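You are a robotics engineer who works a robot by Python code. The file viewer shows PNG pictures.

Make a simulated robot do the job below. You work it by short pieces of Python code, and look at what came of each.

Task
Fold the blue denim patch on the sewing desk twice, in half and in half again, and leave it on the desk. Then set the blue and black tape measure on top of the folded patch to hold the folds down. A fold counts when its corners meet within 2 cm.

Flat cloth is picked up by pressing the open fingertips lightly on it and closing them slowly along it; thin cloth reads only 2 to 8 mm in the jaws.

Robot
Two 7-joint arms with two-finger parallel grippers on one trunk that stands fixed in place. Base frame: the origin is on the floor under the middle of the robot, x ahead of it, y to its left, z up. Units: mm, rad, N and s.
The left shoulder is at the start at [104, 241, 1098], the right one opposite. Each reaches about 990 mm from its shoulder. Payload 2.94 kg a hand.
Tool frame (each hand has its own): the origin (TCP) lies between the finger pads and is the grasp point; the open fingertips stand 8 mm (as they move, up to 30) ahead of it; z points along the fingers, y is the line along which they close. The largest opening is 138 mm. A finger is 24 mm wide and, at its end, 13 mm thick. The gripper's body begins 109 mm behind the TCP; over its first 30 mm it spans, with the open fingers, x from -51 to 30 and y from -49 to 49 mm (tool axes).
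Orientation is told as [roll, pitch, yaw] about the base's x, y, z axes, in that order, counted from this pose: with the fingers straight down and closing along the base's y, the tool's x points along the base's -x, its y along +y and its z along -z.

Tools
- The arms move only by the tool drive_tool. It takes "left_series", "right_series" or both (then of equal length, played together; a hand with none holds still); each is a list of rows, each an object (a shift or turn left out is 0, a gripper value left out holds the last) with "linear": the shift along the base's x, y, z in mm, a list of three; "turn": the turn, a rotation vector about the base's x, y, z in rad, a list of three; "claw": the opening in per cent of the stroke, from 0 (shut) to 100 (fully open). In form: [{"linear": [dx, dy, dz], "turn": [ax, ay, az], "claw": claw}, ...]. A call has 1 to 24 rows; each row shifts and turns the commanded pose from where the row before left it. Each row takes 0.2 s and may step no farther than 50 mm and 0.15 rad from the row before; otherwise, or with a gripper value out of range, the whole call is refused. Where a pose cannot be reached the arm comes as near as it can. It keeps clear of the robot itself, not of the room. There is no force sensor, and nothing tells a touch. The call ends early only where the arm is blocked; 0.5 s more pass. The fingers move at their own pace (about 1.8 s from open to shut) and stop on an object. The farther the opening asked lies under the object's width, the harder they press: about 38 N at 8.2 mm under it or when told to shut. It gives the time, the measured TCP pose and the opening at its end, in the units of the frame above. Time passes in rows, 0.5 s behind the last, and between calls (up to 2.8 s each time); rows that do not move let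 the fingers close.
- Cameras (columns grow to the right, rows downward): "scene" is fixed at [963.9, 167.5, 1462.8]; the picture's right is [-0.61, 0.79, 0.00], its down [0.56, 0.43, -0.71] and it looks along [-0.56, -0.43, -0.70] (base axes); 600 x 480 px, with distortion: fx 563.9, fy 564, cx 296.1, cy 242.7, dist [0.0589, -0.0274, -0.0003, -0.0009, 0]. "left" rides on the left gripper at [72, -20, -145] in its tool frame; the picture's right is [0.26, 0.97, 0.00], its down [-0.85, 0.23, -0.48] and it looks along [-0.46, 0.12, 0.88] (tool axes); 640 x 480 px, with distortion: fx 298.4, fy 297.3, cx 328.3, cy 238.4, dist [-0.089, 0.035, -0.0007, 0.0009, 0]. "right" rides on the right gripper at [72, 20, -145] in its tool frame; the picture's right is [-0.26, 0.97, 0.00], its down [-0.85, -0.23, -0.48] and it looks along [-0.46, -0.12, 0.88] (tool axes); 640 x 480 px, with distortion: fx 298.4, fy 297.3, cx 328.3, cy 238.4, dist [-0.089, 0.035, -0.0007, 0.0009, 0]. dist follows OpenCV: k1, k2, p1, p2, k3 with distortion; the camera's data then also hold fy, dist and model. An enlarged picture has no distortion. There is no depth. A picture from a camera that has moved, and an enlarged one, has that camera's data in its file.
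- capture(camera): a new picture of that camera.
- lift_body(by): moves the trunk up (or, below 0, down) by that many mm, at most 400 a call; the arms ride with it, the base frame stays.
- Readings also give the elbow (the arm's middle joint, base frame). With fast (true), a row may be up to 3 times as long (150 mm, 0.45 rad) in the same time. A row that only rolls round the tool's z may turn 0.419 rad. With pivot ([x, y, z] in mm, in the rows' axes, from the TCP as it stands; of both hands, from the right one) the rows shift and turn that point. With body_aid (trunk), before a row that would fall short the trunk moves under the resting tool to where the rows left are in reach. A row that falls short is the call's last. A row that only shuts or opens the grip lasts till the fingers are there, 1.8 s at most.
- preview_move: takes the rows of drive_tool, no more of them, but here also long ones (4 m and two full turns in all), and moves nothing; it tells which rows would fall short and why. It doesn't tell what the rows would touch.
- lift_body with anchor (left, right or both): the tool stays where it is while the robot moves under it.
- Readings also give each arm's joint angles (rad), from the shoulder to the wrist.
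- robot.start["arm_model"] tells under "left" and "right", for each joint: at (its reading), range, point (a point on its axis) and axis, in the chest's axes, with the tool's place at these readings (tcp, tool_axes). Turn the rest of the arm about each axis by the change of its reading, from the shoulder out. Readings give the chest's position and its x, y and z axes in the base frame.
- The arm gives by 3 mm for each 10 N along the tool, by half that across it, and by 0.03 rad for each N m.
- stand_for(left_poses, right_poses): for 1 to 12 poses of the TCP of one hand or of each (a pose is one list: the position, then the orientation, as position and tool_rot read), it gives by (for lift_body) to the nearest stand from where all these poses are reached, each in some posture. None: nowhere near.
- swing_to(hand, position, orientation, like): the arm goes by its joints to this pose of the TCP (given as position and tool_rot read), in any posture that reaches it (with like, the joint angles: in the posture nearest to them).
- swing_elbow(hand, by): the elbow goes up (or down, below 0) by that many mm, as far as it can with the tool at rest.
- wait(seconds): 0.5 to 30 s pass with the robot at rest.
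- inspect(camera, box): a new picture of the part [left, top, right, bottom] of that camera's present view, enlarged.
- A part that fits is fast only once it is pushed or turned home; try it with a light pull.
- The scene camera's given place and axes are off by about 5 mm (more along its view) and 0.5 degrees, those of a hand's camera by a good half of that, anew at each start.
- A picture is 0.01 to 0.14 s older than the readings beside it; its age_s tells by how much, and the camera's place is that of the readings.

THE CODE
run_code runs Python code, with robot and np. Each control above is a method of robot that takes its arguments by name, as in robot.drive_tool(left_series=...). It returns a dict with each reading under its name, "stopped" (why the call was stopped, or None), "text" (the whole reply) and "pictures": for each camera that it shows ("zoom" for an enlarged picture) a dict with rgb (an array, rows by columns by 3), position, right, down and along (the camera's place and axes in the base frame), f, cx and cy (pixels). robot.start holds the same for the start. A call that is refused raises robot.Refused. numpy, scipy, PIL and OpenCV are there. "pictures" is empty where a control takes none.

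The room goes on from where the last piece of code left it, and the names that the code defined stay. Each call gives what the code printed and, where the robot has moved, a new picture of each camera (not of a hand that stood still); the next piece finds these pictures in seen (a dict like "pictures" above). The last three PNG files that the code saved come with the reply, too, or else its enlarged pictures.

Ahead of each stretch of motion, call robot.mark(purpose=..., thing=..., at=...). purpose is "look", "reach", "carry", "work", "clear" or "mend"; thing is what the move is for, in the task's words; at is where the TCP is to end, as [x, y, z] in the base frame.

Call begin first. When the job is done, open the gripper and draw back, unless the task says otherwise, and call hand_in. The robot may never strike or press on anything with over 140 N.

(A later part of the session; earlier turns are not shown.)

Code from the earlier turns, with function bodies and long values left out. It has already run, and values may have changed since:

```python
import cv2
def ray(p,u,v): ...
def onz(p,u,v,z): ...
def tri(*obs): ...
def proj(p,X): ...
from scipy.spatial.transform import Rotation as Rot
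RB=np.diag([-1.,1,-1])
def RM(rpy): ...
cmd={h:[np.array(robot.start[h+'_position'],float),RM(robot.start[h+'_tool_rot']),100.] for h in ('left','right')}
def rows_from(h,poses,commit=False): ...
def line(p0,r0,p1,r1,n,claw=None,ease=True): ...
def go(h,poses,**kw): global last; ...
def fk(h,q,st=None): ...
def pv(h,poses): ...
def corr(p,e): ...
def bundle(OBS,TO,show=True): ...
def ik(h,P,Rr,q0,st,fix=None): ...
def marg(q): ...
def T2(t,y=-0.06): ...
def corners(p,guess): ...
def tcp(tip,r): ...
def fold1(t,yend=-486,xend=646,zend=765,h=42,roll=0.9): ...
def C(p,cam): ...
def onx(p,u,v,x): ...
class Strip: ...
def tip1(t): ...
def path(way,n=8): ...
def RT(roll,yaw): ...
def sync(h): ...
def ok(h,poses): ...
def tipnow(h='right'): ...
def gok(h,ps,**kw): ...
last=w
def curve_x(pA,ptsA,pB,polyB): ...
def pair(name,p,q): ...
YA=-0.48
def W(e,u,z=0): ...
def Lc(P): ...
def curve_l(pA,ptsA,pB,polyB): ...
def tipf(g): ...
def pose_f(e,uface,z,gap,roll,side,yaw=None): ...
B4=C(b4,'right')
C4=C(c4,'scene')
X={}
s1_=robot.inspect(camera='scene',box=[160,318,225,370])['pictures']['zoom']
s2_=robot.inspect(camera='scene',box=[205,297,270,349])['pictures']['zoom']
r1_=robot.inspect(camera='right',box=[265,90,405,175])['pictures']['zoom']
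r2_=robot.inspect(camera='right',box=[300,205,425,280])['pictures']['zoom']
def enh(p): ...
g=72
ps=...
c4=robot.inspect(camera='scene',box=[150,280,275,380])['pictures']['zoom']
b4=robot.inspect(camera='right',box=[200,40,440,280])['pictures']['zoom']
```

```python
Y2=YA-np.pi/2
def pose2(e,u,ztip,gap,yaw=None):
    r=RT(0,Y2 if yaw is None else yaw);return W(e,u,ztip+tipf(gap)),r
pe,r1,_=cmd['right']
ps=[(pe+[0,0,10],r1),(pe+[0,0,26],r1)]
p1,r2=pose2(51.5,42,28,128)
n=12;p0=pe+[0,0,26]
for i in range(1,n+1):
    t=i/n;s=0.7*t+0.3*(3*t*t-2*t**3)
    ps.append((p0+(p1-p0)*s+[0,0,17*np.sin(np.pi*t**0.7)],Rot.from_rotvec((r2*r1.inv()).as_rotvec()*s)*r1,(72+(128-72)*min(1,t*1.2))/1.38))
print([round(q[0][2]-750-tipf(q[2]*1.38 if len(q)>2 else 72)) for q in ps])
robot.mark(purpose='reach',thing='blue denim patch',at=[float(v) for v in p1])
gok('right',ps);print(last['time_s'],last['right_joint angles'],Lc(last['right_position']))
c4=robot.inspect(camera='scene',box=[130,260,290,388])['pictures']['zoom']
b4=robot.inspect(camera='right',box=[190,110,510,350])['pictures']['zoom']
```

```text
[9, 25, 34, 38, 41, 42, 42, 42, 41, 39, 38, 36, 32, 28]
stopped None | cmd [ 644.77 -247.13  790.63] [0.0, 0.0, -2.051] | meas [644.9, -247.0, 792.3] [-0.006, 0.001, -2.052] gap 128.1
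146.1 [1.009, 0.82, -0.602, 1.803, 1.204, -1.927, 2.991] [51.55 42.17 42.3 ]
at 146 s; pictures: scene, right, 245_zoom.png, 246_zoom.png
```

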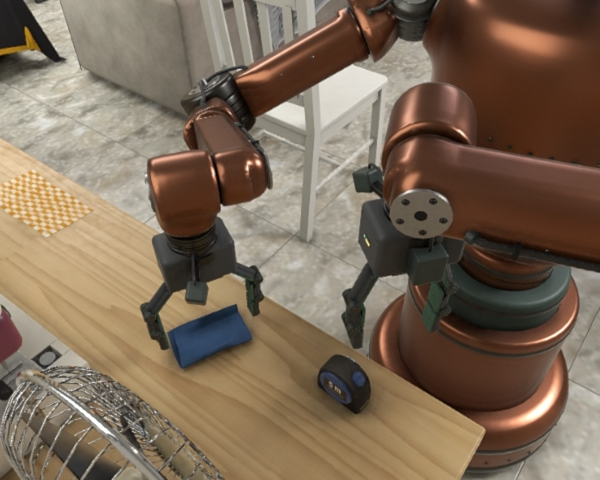

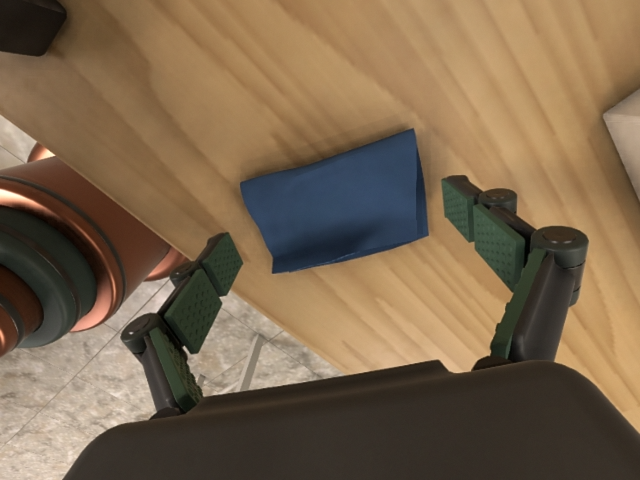

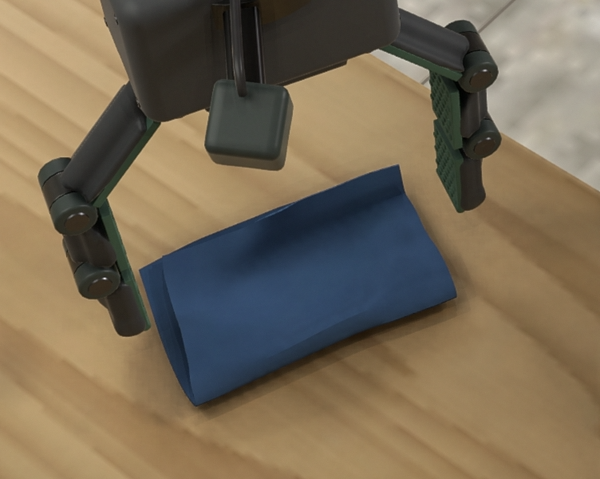

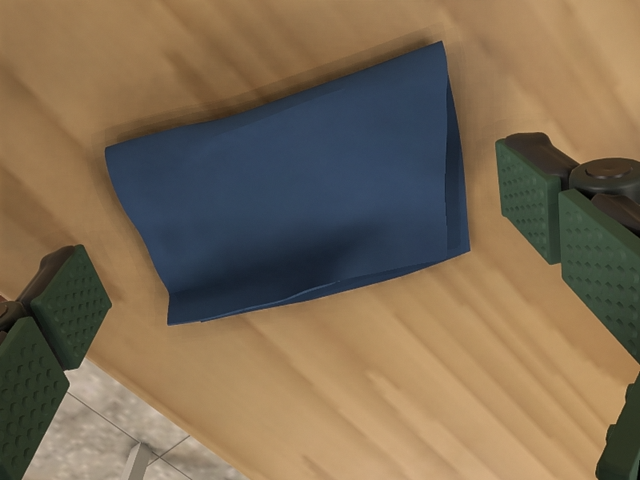

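```python
B4=C(b4,'right');C4=C(c4,'scene');X={}
for nme,ob in [('D',[(B4,469,251),(C4,139,269)]),('B',[(B4,168,325),(C4,398,165)]),('C',[(B4,447,255),(C4,162,259)]),('foldfar',[(B4,441,41),(C4,197,405)]),('foldnear',[(B4,106,148),(C4,456,297)])]:
    X[nme],er=tri(*ob);print(nme,Lc(X[nme]),er)
print('A',Lc(onz(B4,202,322,754)))
print('near side',[Lc(onz(B4,*q,755)) for q in [(106,160),(120,200),(145,240),(168,290)]],'far side',[Lc(onz(B4,*q,752)) for q in [(446,60),(457,120),(464,180),(469,251)]])
print('fold',[Lc(onz(B4,*q,756)) for q in [(106,148),(230,115),(330,80),(441,41)]])
print(ok('right',[pose2(51.5,42,-2,128),pose2(51.5,42,-2,60),pose2(51.5,42,-2,10),pose2(51.5,42,42,14),pose2(10,42,42,14),pose2(0,42,100,14)]))
```

```text
D [109.43   7.43   7.32] [0.2, 0.2]
B [-2.64 10.49 17.  ] [1.0, 1.0]
C [100.13  13.24  16.02] [0.1, 0.1]
foldfar [107.85  82.22  12.08] [0.5, 0.5]
foldnear [-1.02 76.96  8.72] [1.0, 1.0]
A [6.04 1.36 4.  ]
near side [array([-3.13, 72.73,  5.  ]), array([-4.29, 58.05,  5.  ]), array([-1.71, 41.24,  5.  ]), array([-1.21, 19.21,  5.  ])] far side [array([111.21,  73.91,   2.  ]), array([112.18,  54.15,   2.  ]), array([111.92,  32.67,   2.  ]), array([110.43,   4.44,   2.  ])]
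fold [array([-1.05, 76.79,  6.  ]), array([41.74, 76.32,  6.  ]), array([75.  , 78.45,  6.  ]), array([109.62,  80.71,   6.  ])]
right hand would fall short: row 5, 6 (row 5: joint 6, 7 at its end (1 is at the shoulder); short by 32.0 mm and 0.0 rad; another posture of the arm reaches the last pose; with body_aid the robot looks for a place from which the rows are in reach)
False
at 146 s; pictures: scene
```

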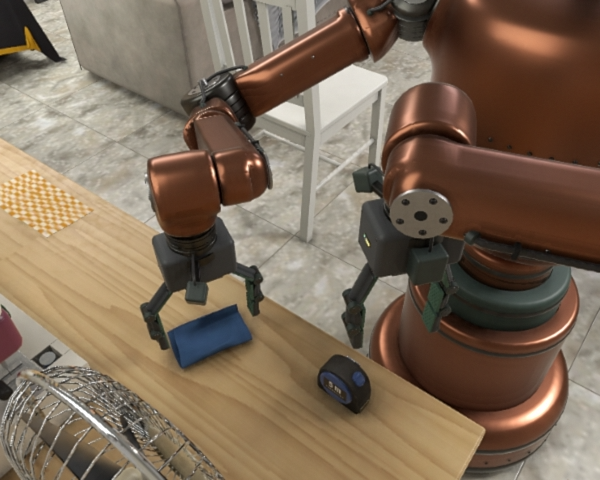

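```python
Y2=YA-np.pi/2+0.025
ps=[pose2(53,41,z,128) for z in (17,7,1,-1.5)]
robot.mark(purpose='reach',thing='blue denim patch',at=[float(v) for v in ps[-1][0]])
gok('right',ps);print(last['time_s'],last['right_joint angles'],Lc(last['right_position']))
c4=robot.inspect(camera='scene',box=[130,270,290,398])['pictures']['zoom']
b4=robot.inspect(camera='right',box=[190,110,510,350])['pictures']['zoom']
```

```text
stopped None | cmd [ 645.64 -248.71  761.13] [0.0, 0.0, -2.026] | meas [647.0, -247.9, 762.8] [-0.004, -0.003, -2.025] gap 128.1
147.0 [1.005, 0.848, -0.682, 1.785, 1.204, -1.836, 2.96] [53.83 42.34 12.8 ]
at 147 s; pictures: scene, right, 252_zoom.png, 253_zoom.png
```

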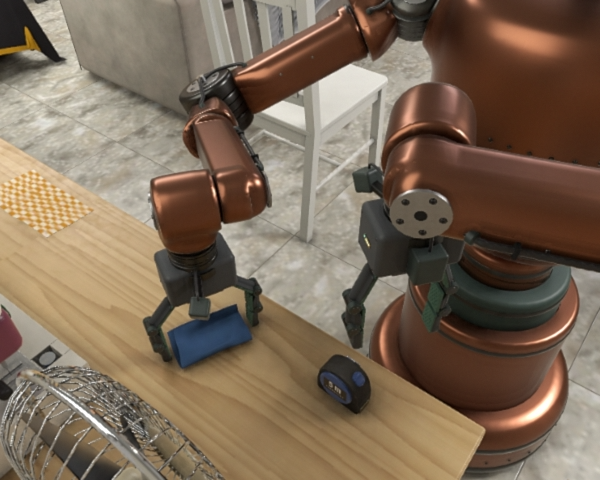

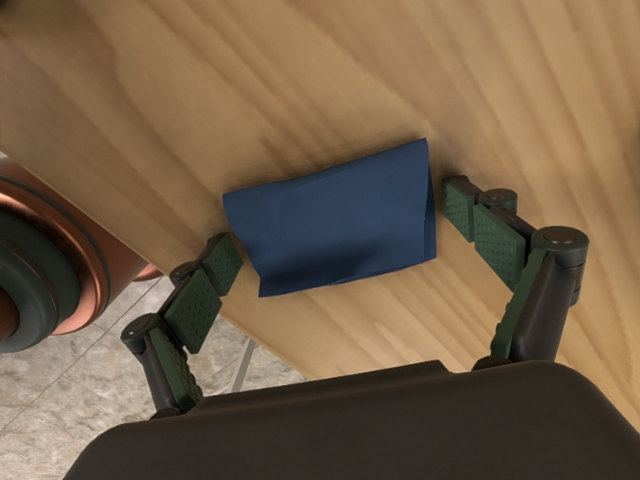

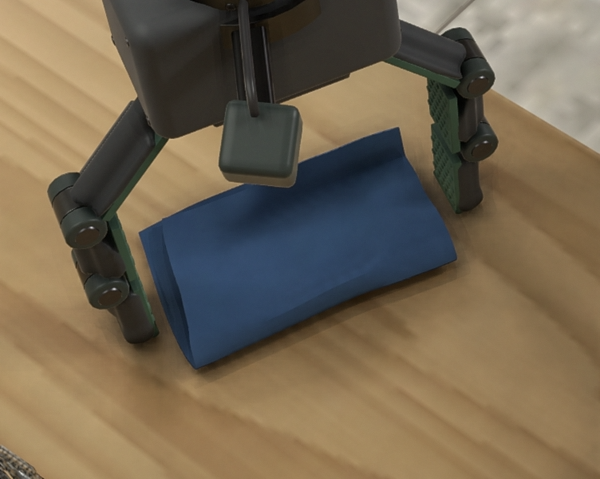

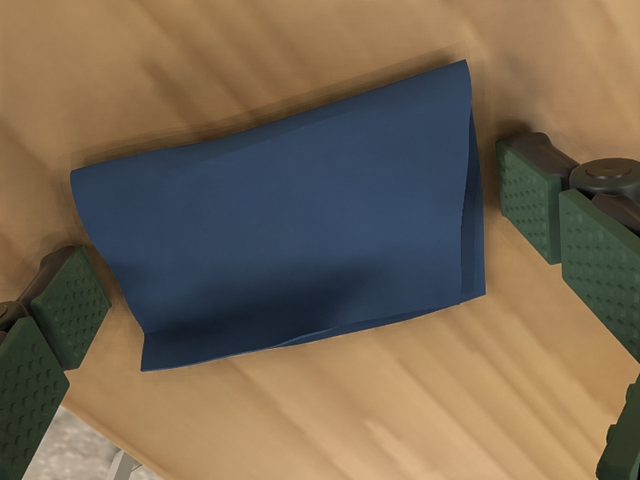

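```python
ps=[(*pose2(53,41,-2.5,g),g/1.38) for g in (123,118,113,108,103,98,93,88)]
robot.mark(purpose='work',thing='blue denim patch',at=[float(v) for v in pose2(53,41,-1,8)[0]])
gok('right',ps);print(last['time_s'],last['right_joint angles'],Lc(last['right_position']))
c4=robot.inspect(camera='scene',box=[130,270,290,398])['pictures']['zoom']
b4=robot.inspect(camera='right',box=[190,110,510,350])['pictures']['zoom']
```

```text
stopped None | cmd [ 645.64 -248.71  772.08] [0.0, 0.0, -2.026] | meas [646.1, -247.8, 775.0] [0.001, 0.001, -2.025] gap 85.7
148.8 [1.018, 0.853, -0.67, 1.796, 1.216, -1.854, 2.969] [52.99 42.02 25.  ]
at 149 s; pictures: scene, right, 257_zoom.png, 258_zoom.png
```

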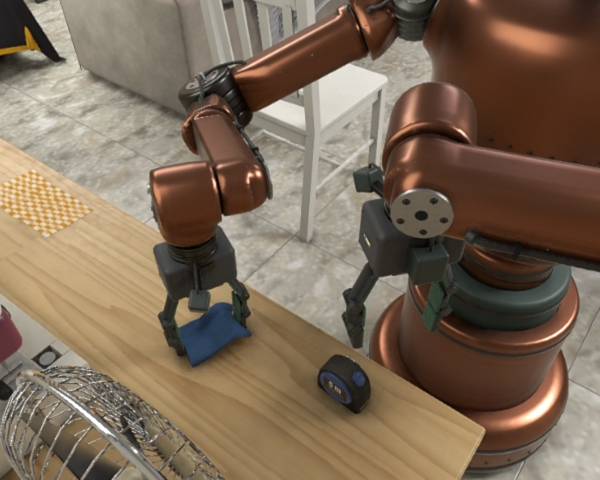

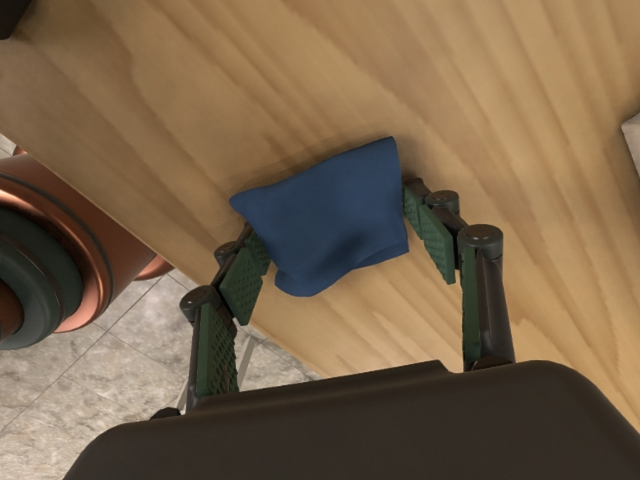

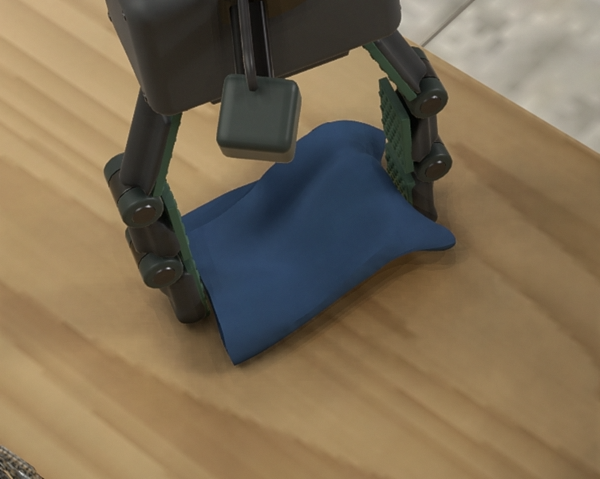

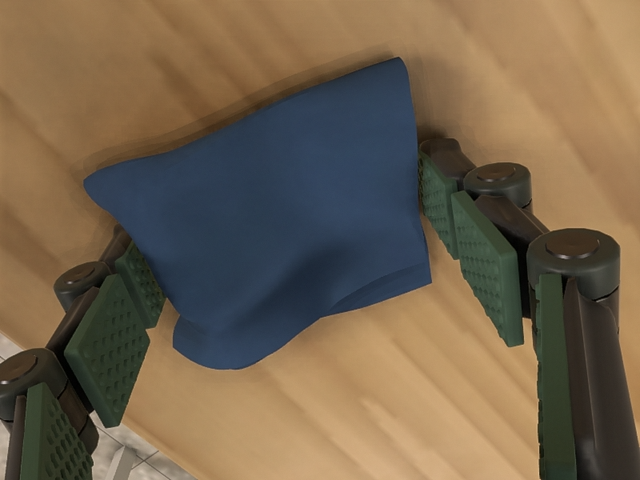

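```python
c5=robot.inspect(camera='scene',box=[170,292,265,368])['pictures']['zoom']
B4=C(b4,'right');C4=C(c4,'scene')
for nme,ob in [('D',[(B4,431,283),(C4,182,217)]),('foldfar',[(B4,401,58),(C4,236,363)]),('foldnear',[(B4,83,184),(C4,456,240)])]:
    X[nme],er=tri(*ob);print(nme,Lc(X[nme]),er)
```

```text
D [92.27 16.97 19.03] [0.2, 0.2]
foldfar [93.61 83.93  8.41] [0.8, 0.8]
foldnear [-3.59 71.03 12.69] [1.3, 1.3]
at 149 s; pictures: 260_zoom.png
```

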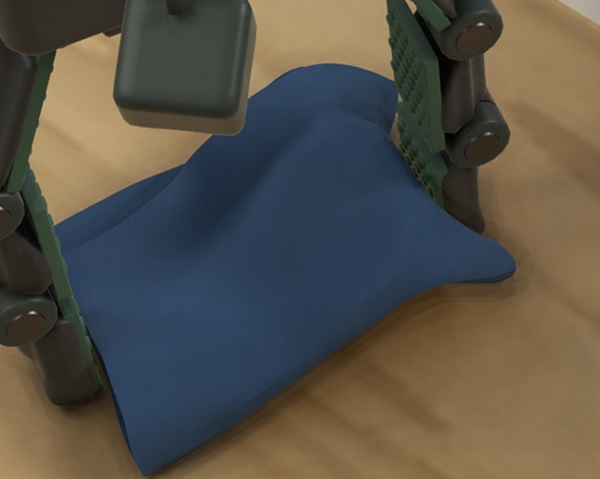

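```python
ps=[(*pose2(53,41,z,g),g/1.38) for z,g in [(1,96),(2,107),(4,118),(14,120),(27,118)]]
ps+=[(*pose2(53,u,z,g),g/1.38) for u,z,g in [(48,34,104),(56,35,88),(62,33,72),(64,30,60)]]
robot.mark(purpose='mend',thing='blue denim patch',at=[float(v) for v in ps[-1][0]])
gok('right',ps);print(last['time_s'],last['right_joint angles'],Lc(last['right_position']))
c4=robot.inspect(camera='scene',box=[150,280,290,392])['pictures']['zoom']
b4=robot.inspect(camera='right',box=[190,110,510,350])['pictures']['zoom']
```

```text
stopped None | cmd [ 656.26 -228.31  808.68] [0.0, 0.0, -2.026] | meas [656.2, -229.1, 809.0] [-0.001, 0.001, -2.025] gap 60.1
151.1 [1.124, 0.855, -0.714, 1.772, 1.292, -1.869, 3.012] [53.31 63.27 59.  ]
at 151 s; pictures: scene, right, 263_zoom.png, 264_zoom.png
```

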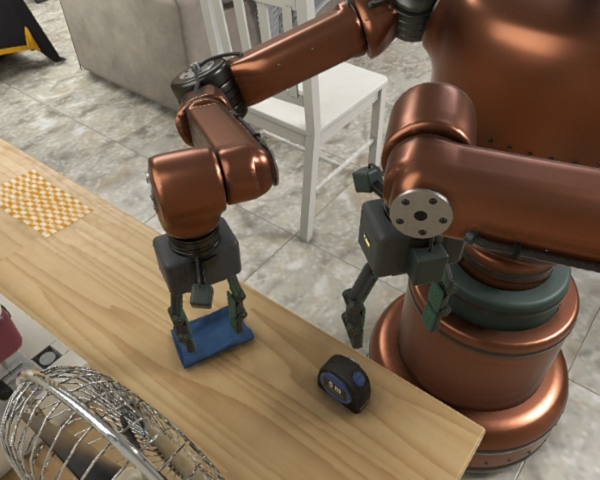

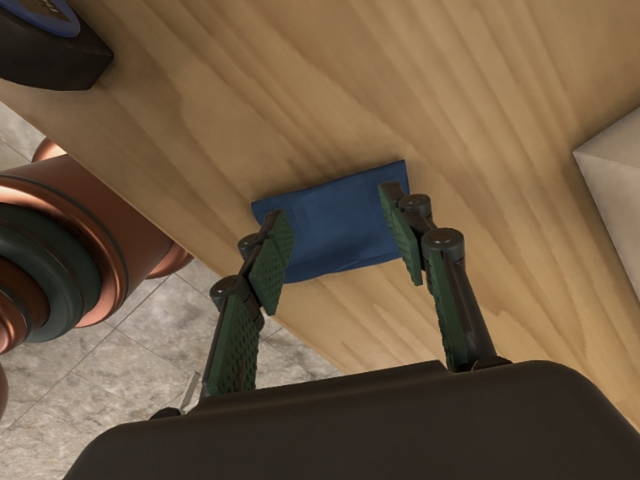

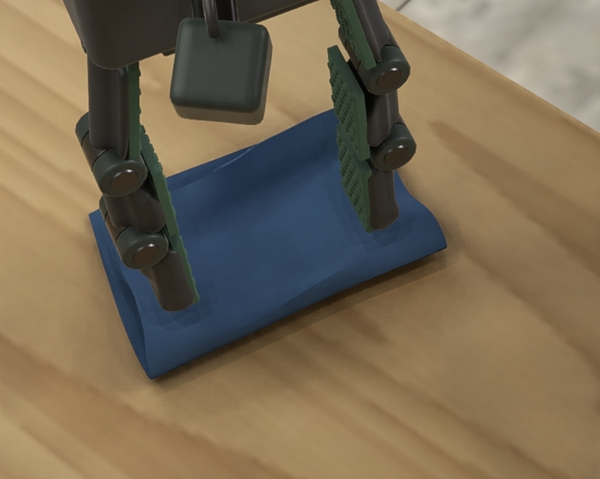

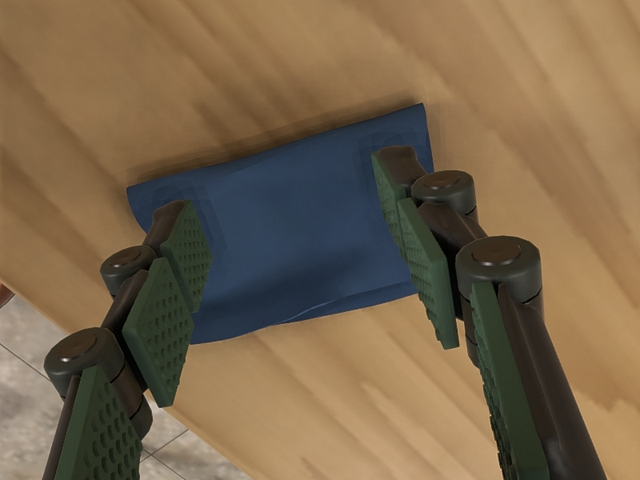

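```python
B4=C(b4,'right');C4=C(c4,'scene')
for nme,ob in [('foldfar',[(B4,423,103),(C4,152,378)]),('foldnear',[(B4,127,188),(C4,446,248)])]:
    X[nme],er=tri(*ob);print(nme,Lc(X[nme]),er)
print('D',Lc(onz(C4,88,213,752)),'fold',[Lc(onz(B4,*q,757)) for q in [(127,188),(220,166),(300,137),(423,103)]])
```

```text
foldfar [104.31  82.43   9.8 ] [0.7, 0.7]
foldnear [-5.12 76.58  9.6 ] [0.8, 0.8]
D [103.52   1.35   2.  ] fold [array([-5.29, 76.15,  7.  ]), array([30.85, 76.09,  7.  ]), array([61.6 , 79.65,  7.  ]), array([105.45,  81.18,   7.  ])]
at 151 s; pictures: none, as the robot has not moved
```

```python
Y2=YA-np.pi/2+0.055;EC,UC=50.3,64
ps=[(*pose2(EC,UC,z,g),g/1.38) for z,g in [(26,72),(20,82),(11,82),(4,82),(0,82)]]
ps+=[(*pose2(EC,UC,0,g),g/1.38) for g in (78,74,70,66,62,58)]
robot.mark(purpose='work',thing='blue denim patch',at=[float(v) for v in pose2(EC,UC,0,8)[0]])
gok('right',ps);print(last['time_s'],last['right_joint angles'],Lc(last['right_position']))
c4=robot.inspect(camera='scene',box=[160,285,280,381])['pictures']['zoom']
b4=robot.inspect(camera='right',box=[210,130,480,332])['pictures']['zoom']
```

```text
stopped None | cmd [ 653.87 -227.06  778.86] [0.0, 0.0, -1.996] | meas [653.9, -226.8, 782.8] [0.003, 0.006, -2.0] gap 57.0
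154.9 [1.093, 0.855, -0.752, 1.775, 1.26, -1.812, 2.985] [50.21 64.24 32.8 ]
at 155 s; pictures: scene, right, 268_zoom.png, 269_zoom.png
```

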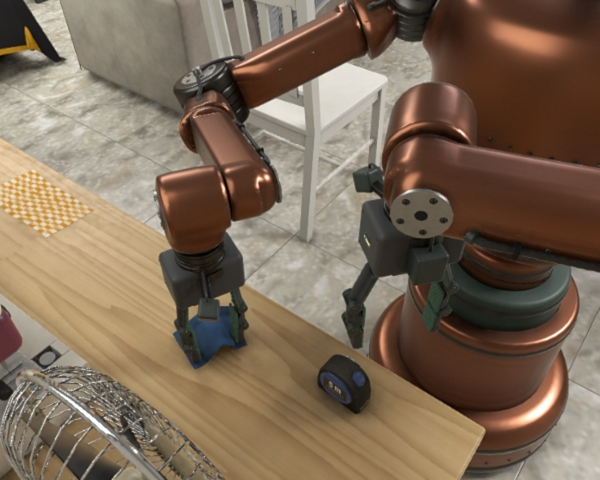

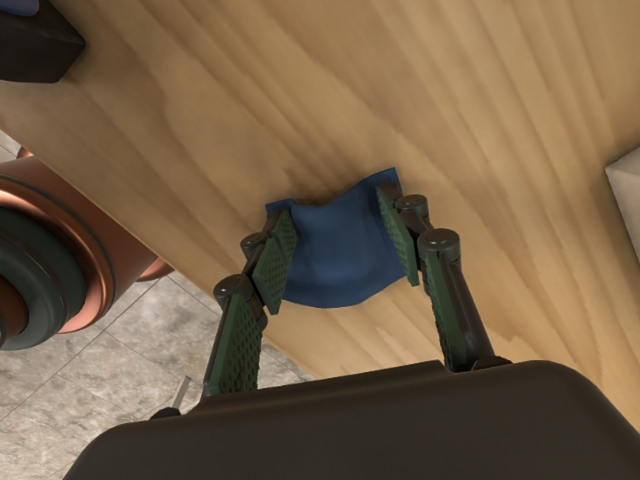

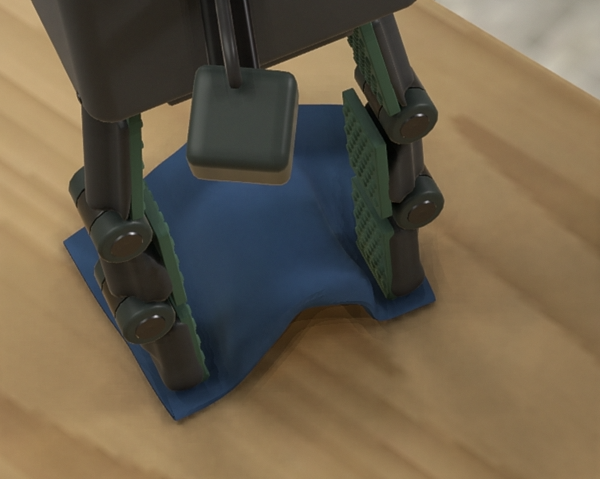

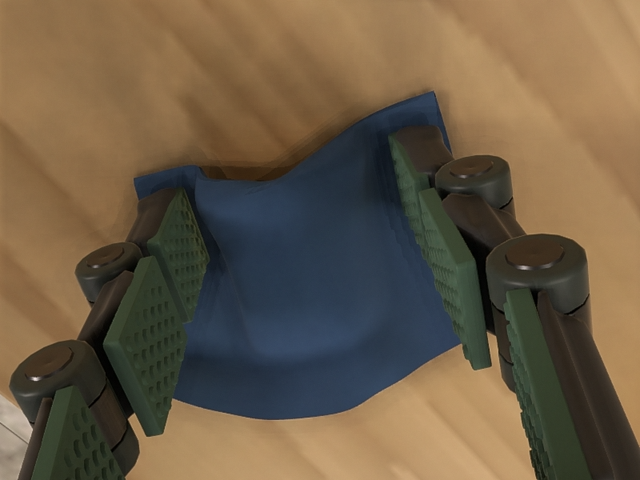

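```python
ps=[(*pose2(EC,UC,0.5,g),g/1.38) for g in (53,48,43,38,33,28)]
gok('right',ps);print(last['time_s'],last['right_joint angles'],Lc(last['right_position']))
c4=robot.inspect(camera='scene',box=[160,285,280,381])['pictures']['zoom']
b4=robot.inspect(camera='right',box=[210,140,480,342])['pictures']['zoom']
```

```text
stopped None | cmd [ 653.87 -227.06  780.47] [0.0, 0.0, -1.996] | meas [653.6, -226.9, 783.1] [0.001, 0.002, -2.0] gap 27.3
175.9 [1.094, 0.855, -0.75, 1.773, 1.262, -1.815, 2.985] [49.99 64.02 33.1 ]
at 176 s; pictures: scene, right, 273_zoom.png, 274_zoom.png
```

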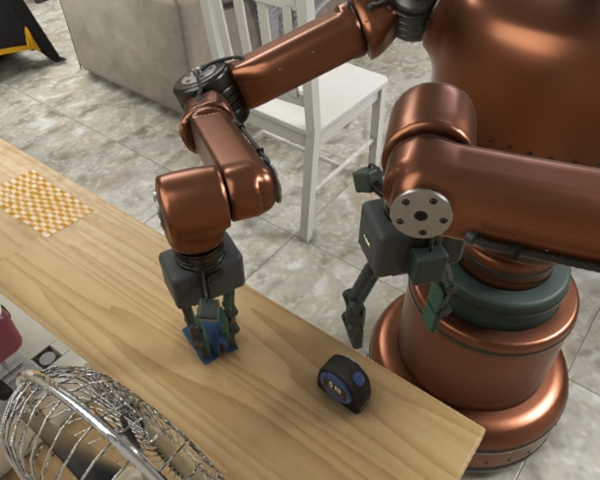

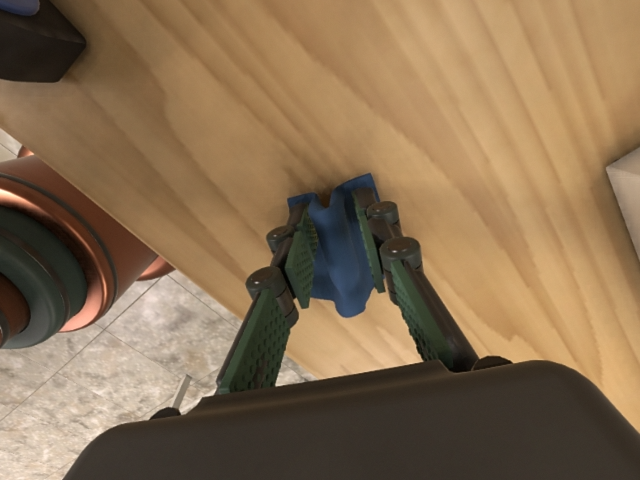

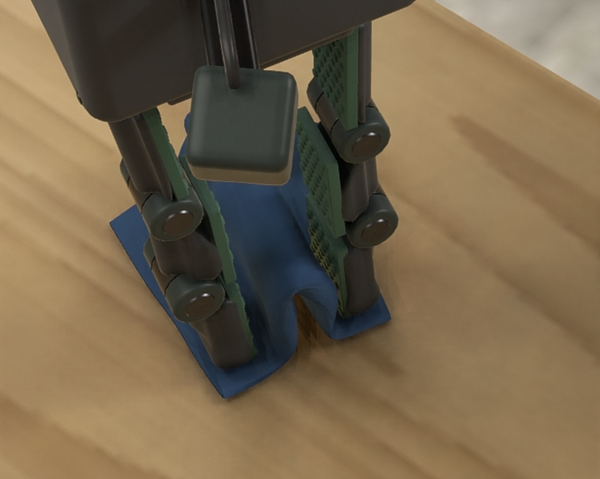

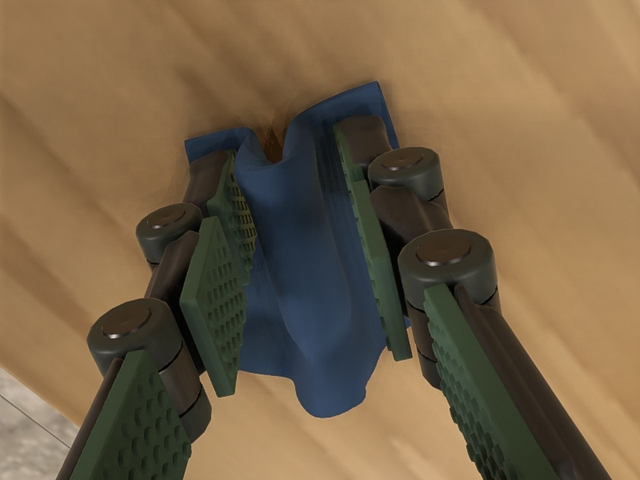

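```python
ps=[(*pose2(EC,UC,z,g),g/1.38) for z,g in [(4,34),(10,42),(17,54),(21,68),(23,82),(24,96),(24,110)]]
robot.mark(purpose='work',thing='blue denim patch',at=[float(v) for v in ps[-1][0]])
gok('right',ps);print(last['time_s'],last['right_joint angles'],Lc(last['right_position']))
c4=robot.inspect(camera='scene',box=[160,285,280,381])['pictures']['zoom']
b4=robot.inspect(camera='right',box=[210,130,480,332])['pictures']['zoom']
```

```text
stopped None | cmd [ 653.87 -227.06  793.06] [0.0, 0.0, -1.996] | meas [653.1, -226.8, 794.1] [-0.001, 0.002, -2.0] gap 109.6
178.0 [1.105, 0.859, -0.738, 1.78, 1.278, -1.834, 2.99] [49.5  63.88 44.1 ]
at 178 s; pictures: scene, right, 278_zoom.png, 279_zoom.png
```

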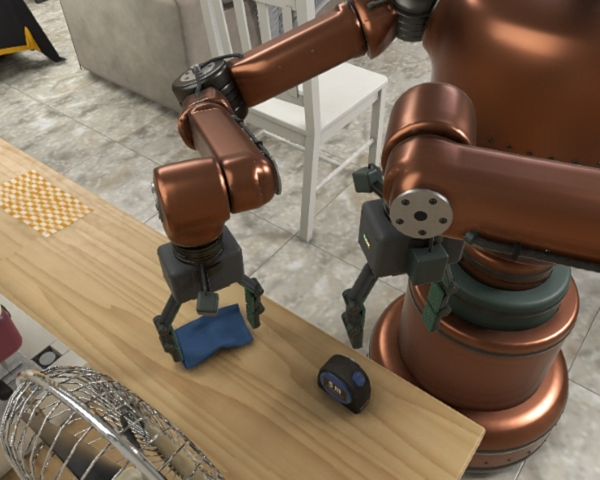

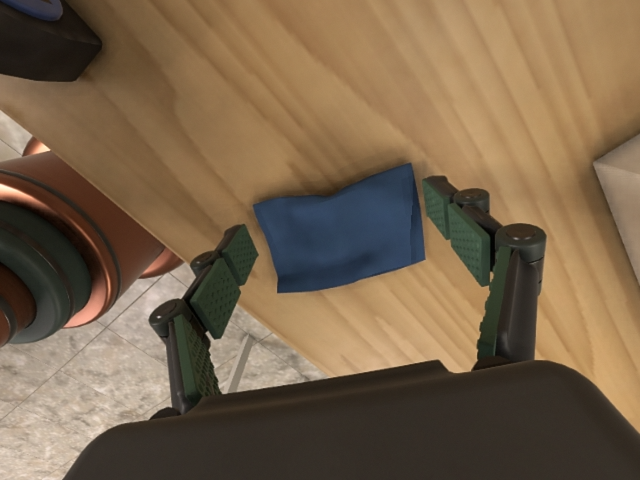

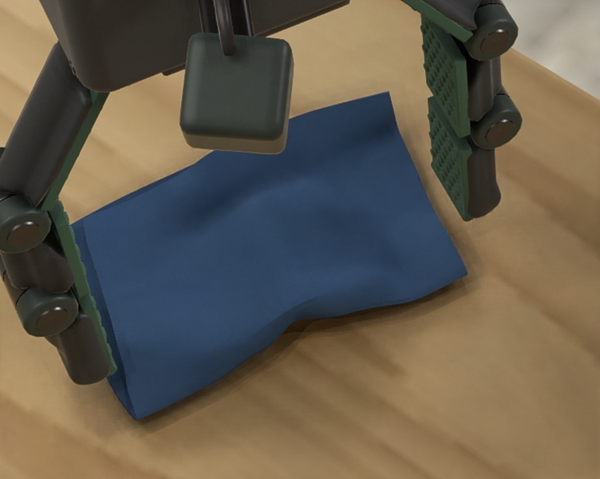

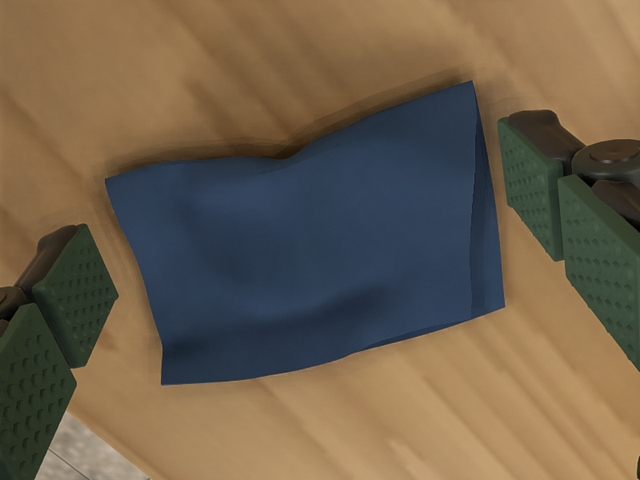

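```python
B4=C(b4,'right');C4=C(c4,'scene')
for nme,ob in [('foldfar',[(B4,472,81),(C4,137,420)]),('foldnear',[(B4,106,180),(C4,467,274)]),('kink',[(B4,290,158),(C4,300,316)]),('B',[(B4,161,384),(C4,388,92)])]:
    X[nme],er=tri(*ob);print(nme,Lc(X[nme]),er)
print('D',Lc(onz(B4,505,307,753)),'C',Lc(onz(B4,472,318,760)))
print('near side',[Lc(onz(B4,*q,755)) for q in [(106,180),(122,222),(143,275),(162,340)]],'far side',[Lc(onz(B4,*q,753)) for q in [(472,81),(486,140),(497,210),(505,307)]])
```

```text
foldfar [101.64  85.59   9.97] [0.0, 0.0]
foldnear [-3.05 78.53  8.06] [1.0, 1.0]
kink [50.04 79.29 21.1 ] [1.5, 1.5]
B [-4.92 11.58 18.41] [1.2, 1.2]
D [107.14   8.4    3.  ] C [95.21 11.37 10.  ]
near side [array([-3.16, 78.01,  5.  ]), array([-2.97, 64.2 ,  5.  ]), array([-2.46, 45.41,  5.  ]), array([-3.94, 20.56,  5.  ])] far side [array([103.1,  83.5,   3. ]), array([105.52,  65.91,   3.  ]), array([107.03,  43.38,   3.  ]), array([107.14,   8.4 ,   3.  ])]
at 178 s; pictures: none, as the robot has not moved
```

```python
EC,UC=51,63
ps=[(*pose2(EC,UC,z,g),g/1.38) for z,g in [(20,120),(12,120),(4,120),(-2,120)]]
ps+=[(*pose2(EC,UC,-2.5,g),g/1.38) for g in (115,110,105,100,95,90,85,80,75,70)]
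robot.mark(purpose='work',thing='blue denim patch',at=[float(v) for v in pose2(EC,UC,0,8)[0]])
gok('right',ps);print(last['time_s'],last['right_joint angles'],Lc(last['right_position']))
c4=robot.inspect(camera='scene',box=[160,285,280,381])['pictures']['zoom']
b4=robot.inspect(camera='right',box=[210,130,480,332])['pictures']['zoom']
```

```text
stopped None | cmd [ 654.03 -228.27  775.05] [0.0, 0.0, -1.996] | meas [653.6, -226.3, 777.7] [0.001, 0.002, -2.0] gap 69.8
181.6 [1.084, 0.848, -0.747, 1.768, 1.251, -1.813, 2.978] [49.71 64.55 27.7 ]
at 182 s; pictures: scene, right, 283_zoom.png, 284_zoom.png
```

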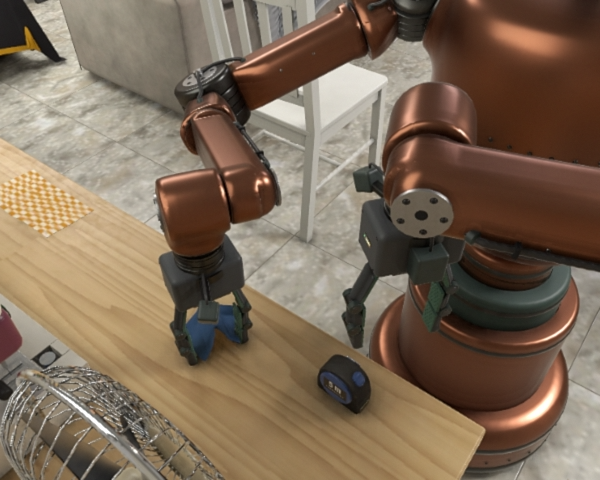

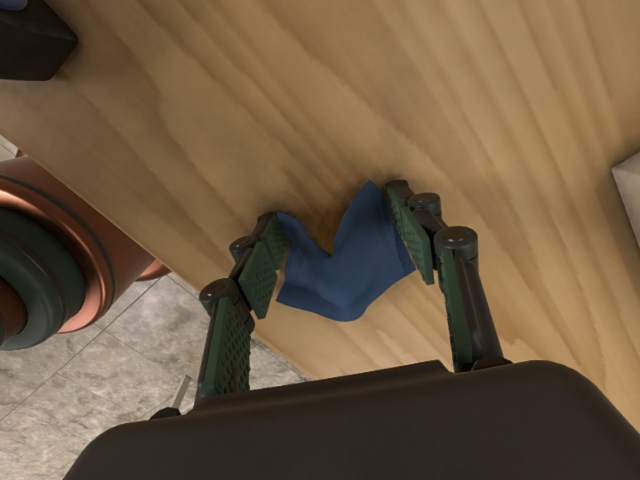

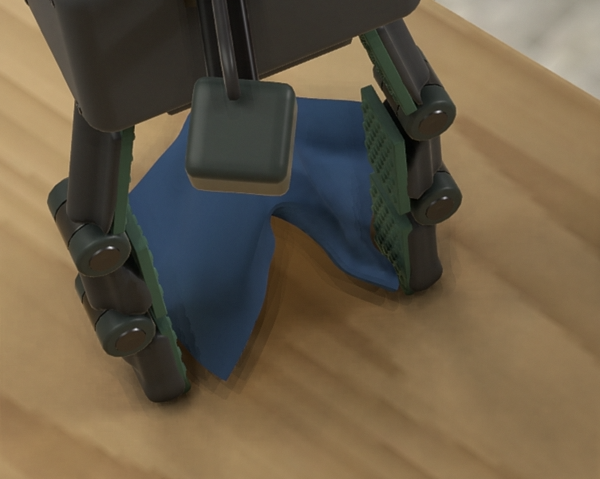

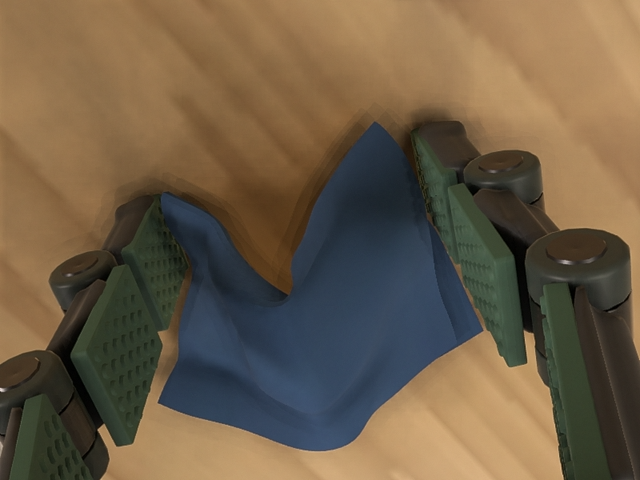

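```python
ps=[(*pose2(EC,UC,-2,g),g/1.38) for g in (62,54,46,38)]
gok('right',ps);print(last['time_s'],last['right_joint angles'],Lc(last['right_position']))
c4=robot.inspect(camera='scene',box=[160,285,280,381])['pictures']['zoom']
b4=robot.inspect(camera='right',box=[210,150,480,352])['pictures']['zoom']
```

```text
stopped None | cmd [ 654.03 -228.27  777.94] [0.0, 0.0, -1.996] | meas [653.3, -227.7, 780.9] [0.001, 0.004, -2.0] gap 36.1
196.9 [1.084, 0.852, -0.744, 1.773, 1.253, -1.815, 2.979] [50.09 63.17 30.9 ]
at 197 s; pictures: scene, right, 288_zoom.png, 289_zoom.png
```

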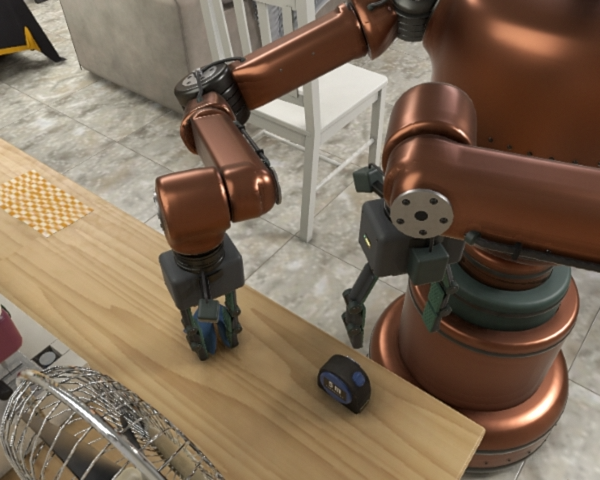

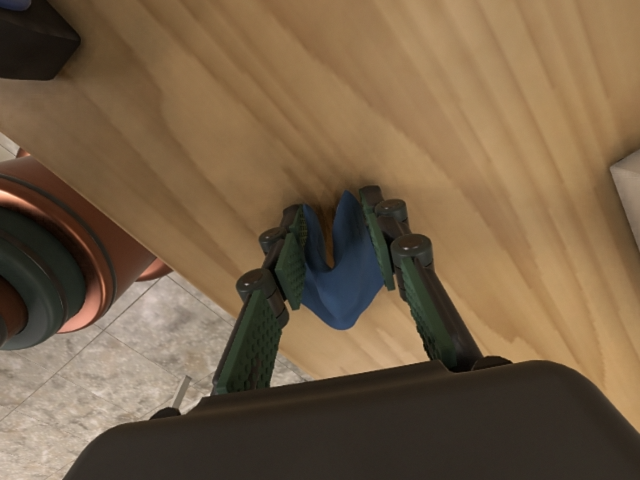

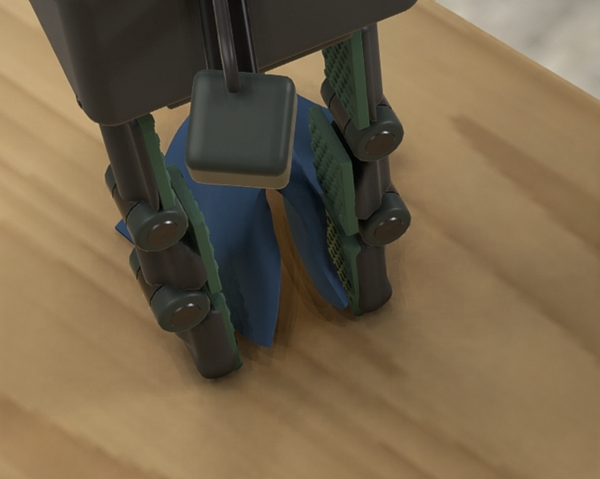

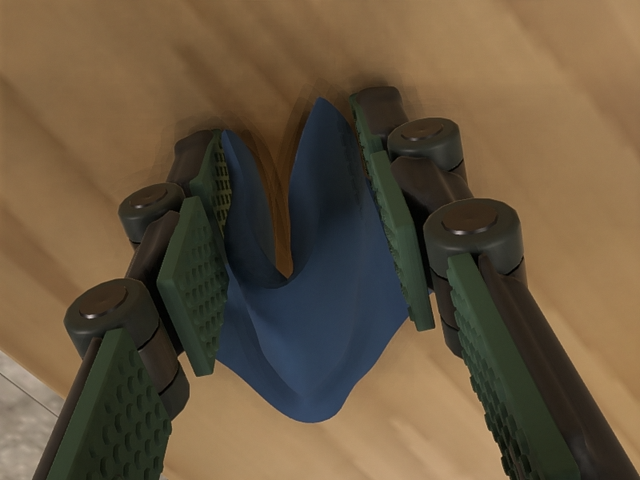

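```python
B4=C(b4,'right');C4=C(c4,'scene')
for nme,ob in [('apex',[(B4,290,278),(C4,274,188)]),('far',[(B4,319,96),(C4,272,346)]),('near',[(B4,223,130),(C4,347,308)])]:
    X[nme],er=tri(*ob);print(nme,Lc(X[nme]),er)
ps=[(*pose2(EC,UC,z,g),g/1.38) for z,g in [(-1.5,27),(-1,17),(0,6)]]
gok('right',ps);print(last['time_s'],last['right_joint angles'],Lc(last['right_position']))
c4=robot.inspect(camera='scene',box=[160,285,280,381])['pictures']['zoom']
b4=robot.inspect(camera='right',box=[210,150,480,352])['pictures']['zoom']
```

```text
apex [46.97 59.38 57.05] [1.4, 1.4]
far [60.1  84.04 18.84] [1.0, 1.0]
near [34.87 78.71 14.87] [0.7, 0.7]
stopped None | cmd [ 654.03 -228.27  778.86] [0.0, 0.0, -1.996] | meas [653.9, -228.3, 778.6] [0.001, 0.002, -2.0] gap 6.3
207.5 [1.084, 0.852, -0.744, 1.77, 1.253, -1.815, 2.976] [50.9  62.91 28.6 ]
at 208 s; pictures: scene, right, 293_zoom.png, 294_zoom.png
```

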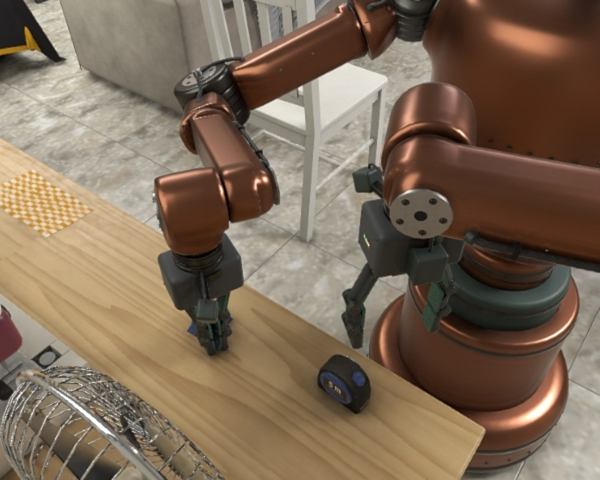

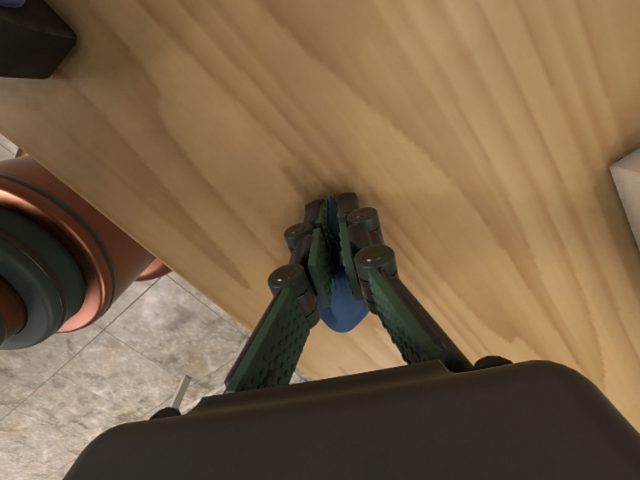

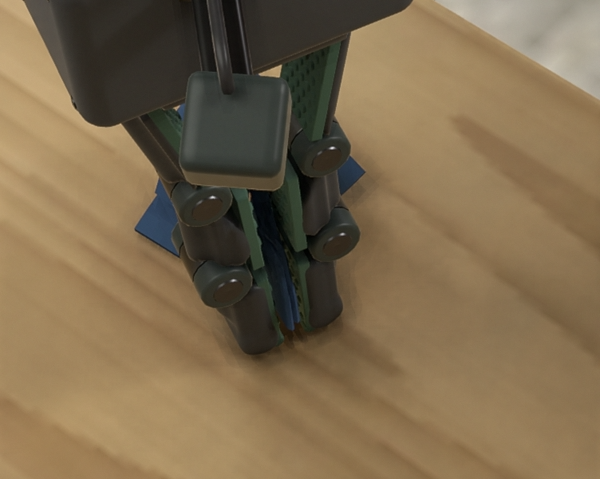

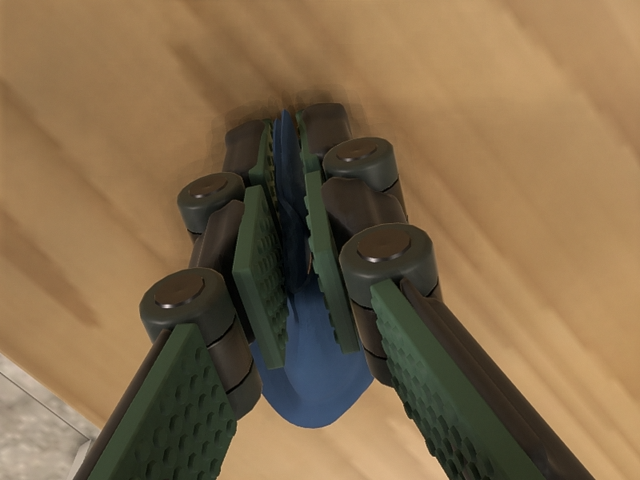

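```python
TIP=28.8
pe,r1,_=cmd['right'];t0_=pe+TIP*(r1.as_matrix()@RB)[:,2]
YB=-0.45;e2=np.array([np.cos(YB),np.sin(YB),0]);u2=np.array([-np.sin(YB),np.cos(YB),0])
T1=np.array([605,-187,750.]);LEAN=1.28
ps=[(pe+[0,0,1],r1,1.8),(pe+[0,0,2],r1),(pe+[0,0,10],r1)]
n=16
for i in range(1,n+1):
    t=i/n;s=0.8*t+0.2*(3*t*t-2*t**3)
    r=RT(LEAN*s**1.25,Y2+(YB-Y2)*(1-(1-s)**1.2))
    tip=t0_+(T1+8*e2-t0_)*s;tip[2]=750+10+38*min(1,t*2.5)**0.8
    ps.append((tcp(tip,r),r))
for de_,h in [(6,39),(3.5,30),(1,23),(0,20)]: ps.append((tcp(T1+de_*e2+[0,0,h],r),r))
print([round(np.linalg.norm(x['turn']),3) for x in rows_from('right',ps)])
robot.mark(purpose='carry',thing='blue denim patch',at=[float(v) for v in ps[-1][0]])
gok('right',ps);print(last['time_s'],last['right_joint angles'],tipnow(),last['right_elbow'])
c4=robot.inspect(camera='scene',box=[160,275,300,387])['pictures']['zoom']
b4=robot.inspect(camera='right',box=[210,150,480,352])['pictures']['zoom']
```

```text
[np.float64(0.0), np.float64(0.0), np.float64(0.0), np.float64(0.102), np.float64(0.113), np.float64(0.123), np.float64(0.13), np.float64(0.136), np.float64(0.14), np.float64(0.143), np.float64(0.144), np.float64(0.144), np.float64(0.142), np.float64(0.139), np.float64(0.134), np.float64(0.127), np.float64(0.119), np.float64(0.108), np.float64(0.094), np.float64(0.0), np.float64(0.0), np.float64(0.0), np.float64(0.0)]
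stopped None | cmd [ 593.   -211.84  778.26] [1.28, 0.0, -0.45] | meas [593.1, -211.3, 778.4] [1.278, -0.002, -0.447] gap 6.0
212.7 [0.298, 1.134, -0.318, 1.993, 2.103, -0.602, 0.496] [ 605.03 -186.44  770.09] [165.2, -575.8, 915.3]
at 213 s; pictures: scene, right, 298_zoom.png, 299_zoom.png
```

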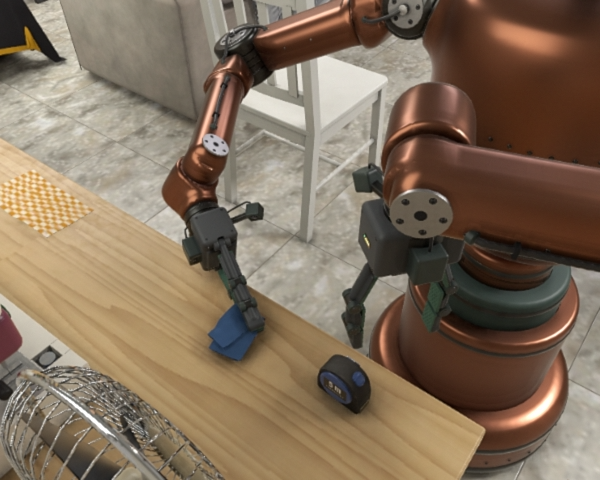

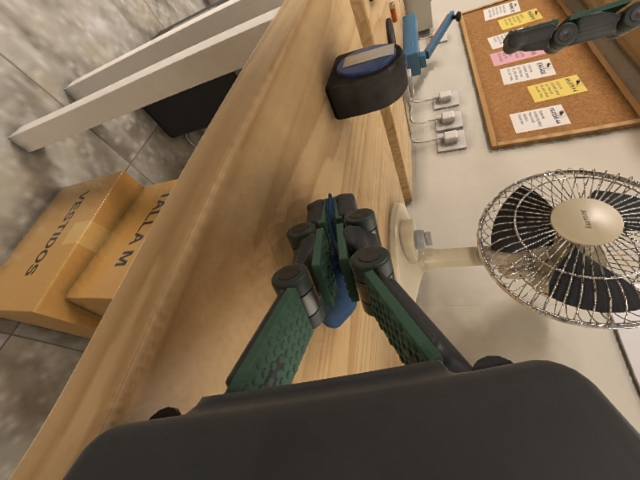

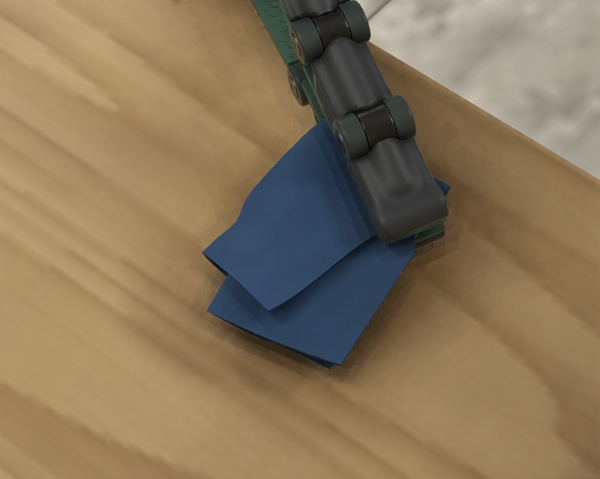

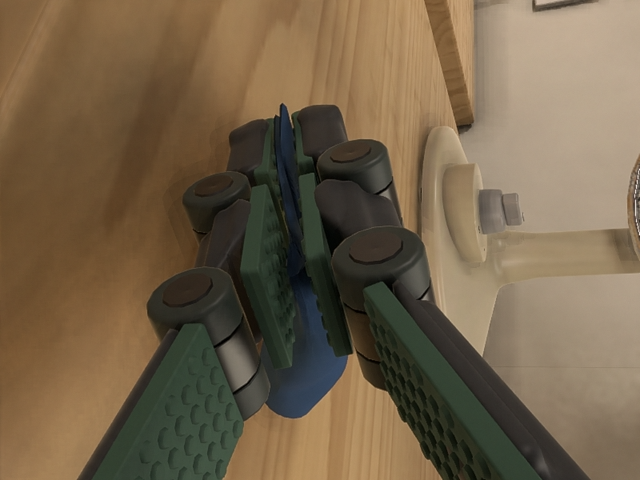

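```python
pe,r1,_=cmd['right']
robot.mark(purpose='work',thing='blue denim patch',at=[float(v) for v in pe])
go('right',[(pe+[0,0,1],r1,7)])
C4=C(c4,'scene')
def L2(P): P=np.array(P)-T1; return np.array([P@e2,P@u2,P[2]])
def W2(e,u,z=0): return T1+e*e2+u*u2+[0,0,z]
print([L2(onz(C4,*q,752)) for q in [(330,367),(342,362),(207,311)]],[L2(onz(C4,*q,780)) for q in [(268,310),(203,253)]])
rl=RT(0,YB);p0,r0,_=cmd['left'];p1=W2(42,-32,100)
ctrl=np.array([600,-170,935.]);ps=[];n=12
for i in range(1,n+1):
    t=i/n;t=0.6*t+0.4*(3*t*t-2*t**3)
    ps.append(((1-t)**2*p0+2*t*(1-t)*ctrl+t*t*p1,Rot.from_rotvec((rl*r0.inv()).as_rotvec()*t)*r0,16))
robot.mark(purpose='reach',thing='blue denim patch',at=[float(v) for v in p1])
print(ok('left',ps+[(W2(45,-35,30),rl)]))
gok('left',ps);print(last['time_s'],last['left_joint angles'],L2(last['left_position']))
c4=robot.inspect(camera='scene',box=[180,290,290,378])['pictures']['zoom']
l4=robot.inspect(camera='left',box=[220,90,440,310])['pictures']['zoom']
b4=robot.inspect(camera='right',box=[210,150,480,352])['pictures']['zoom']
```

```text
stopped None | cmd [ 593.   -211.84  779.26] [1.28, 0.0, -0.45] | meas [592.6, -211.7, 780.8] [1.278, 0.0, -0.447] gap 9.9
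[array([42.76, 19.51,  2.  ]), array([38.29, 19.53,  2.  ]), array([ 72.34, -21.39,   2.  ])] [array([57.81,  7.17, 30.  ]), array([ 69.09, -24.86,  30.  ])]
True
stopped None | cmd [ 628.9  -234.08  850.  ] [0.0, 0.0, -0.45] | meas [627.3, -232.0, 849.5] [-0.004, 0.005, -0.451] gap 22.0
216.7 [1.876, -0.059, -1.295, 0.433, -1.515, 1.567, -2.726] [ 39.65 -30.82  99.5 ]
at 217 s; pictures: scene, right, left, 305_zoom.png, 306_zoom.png, 307_zoom.png
```

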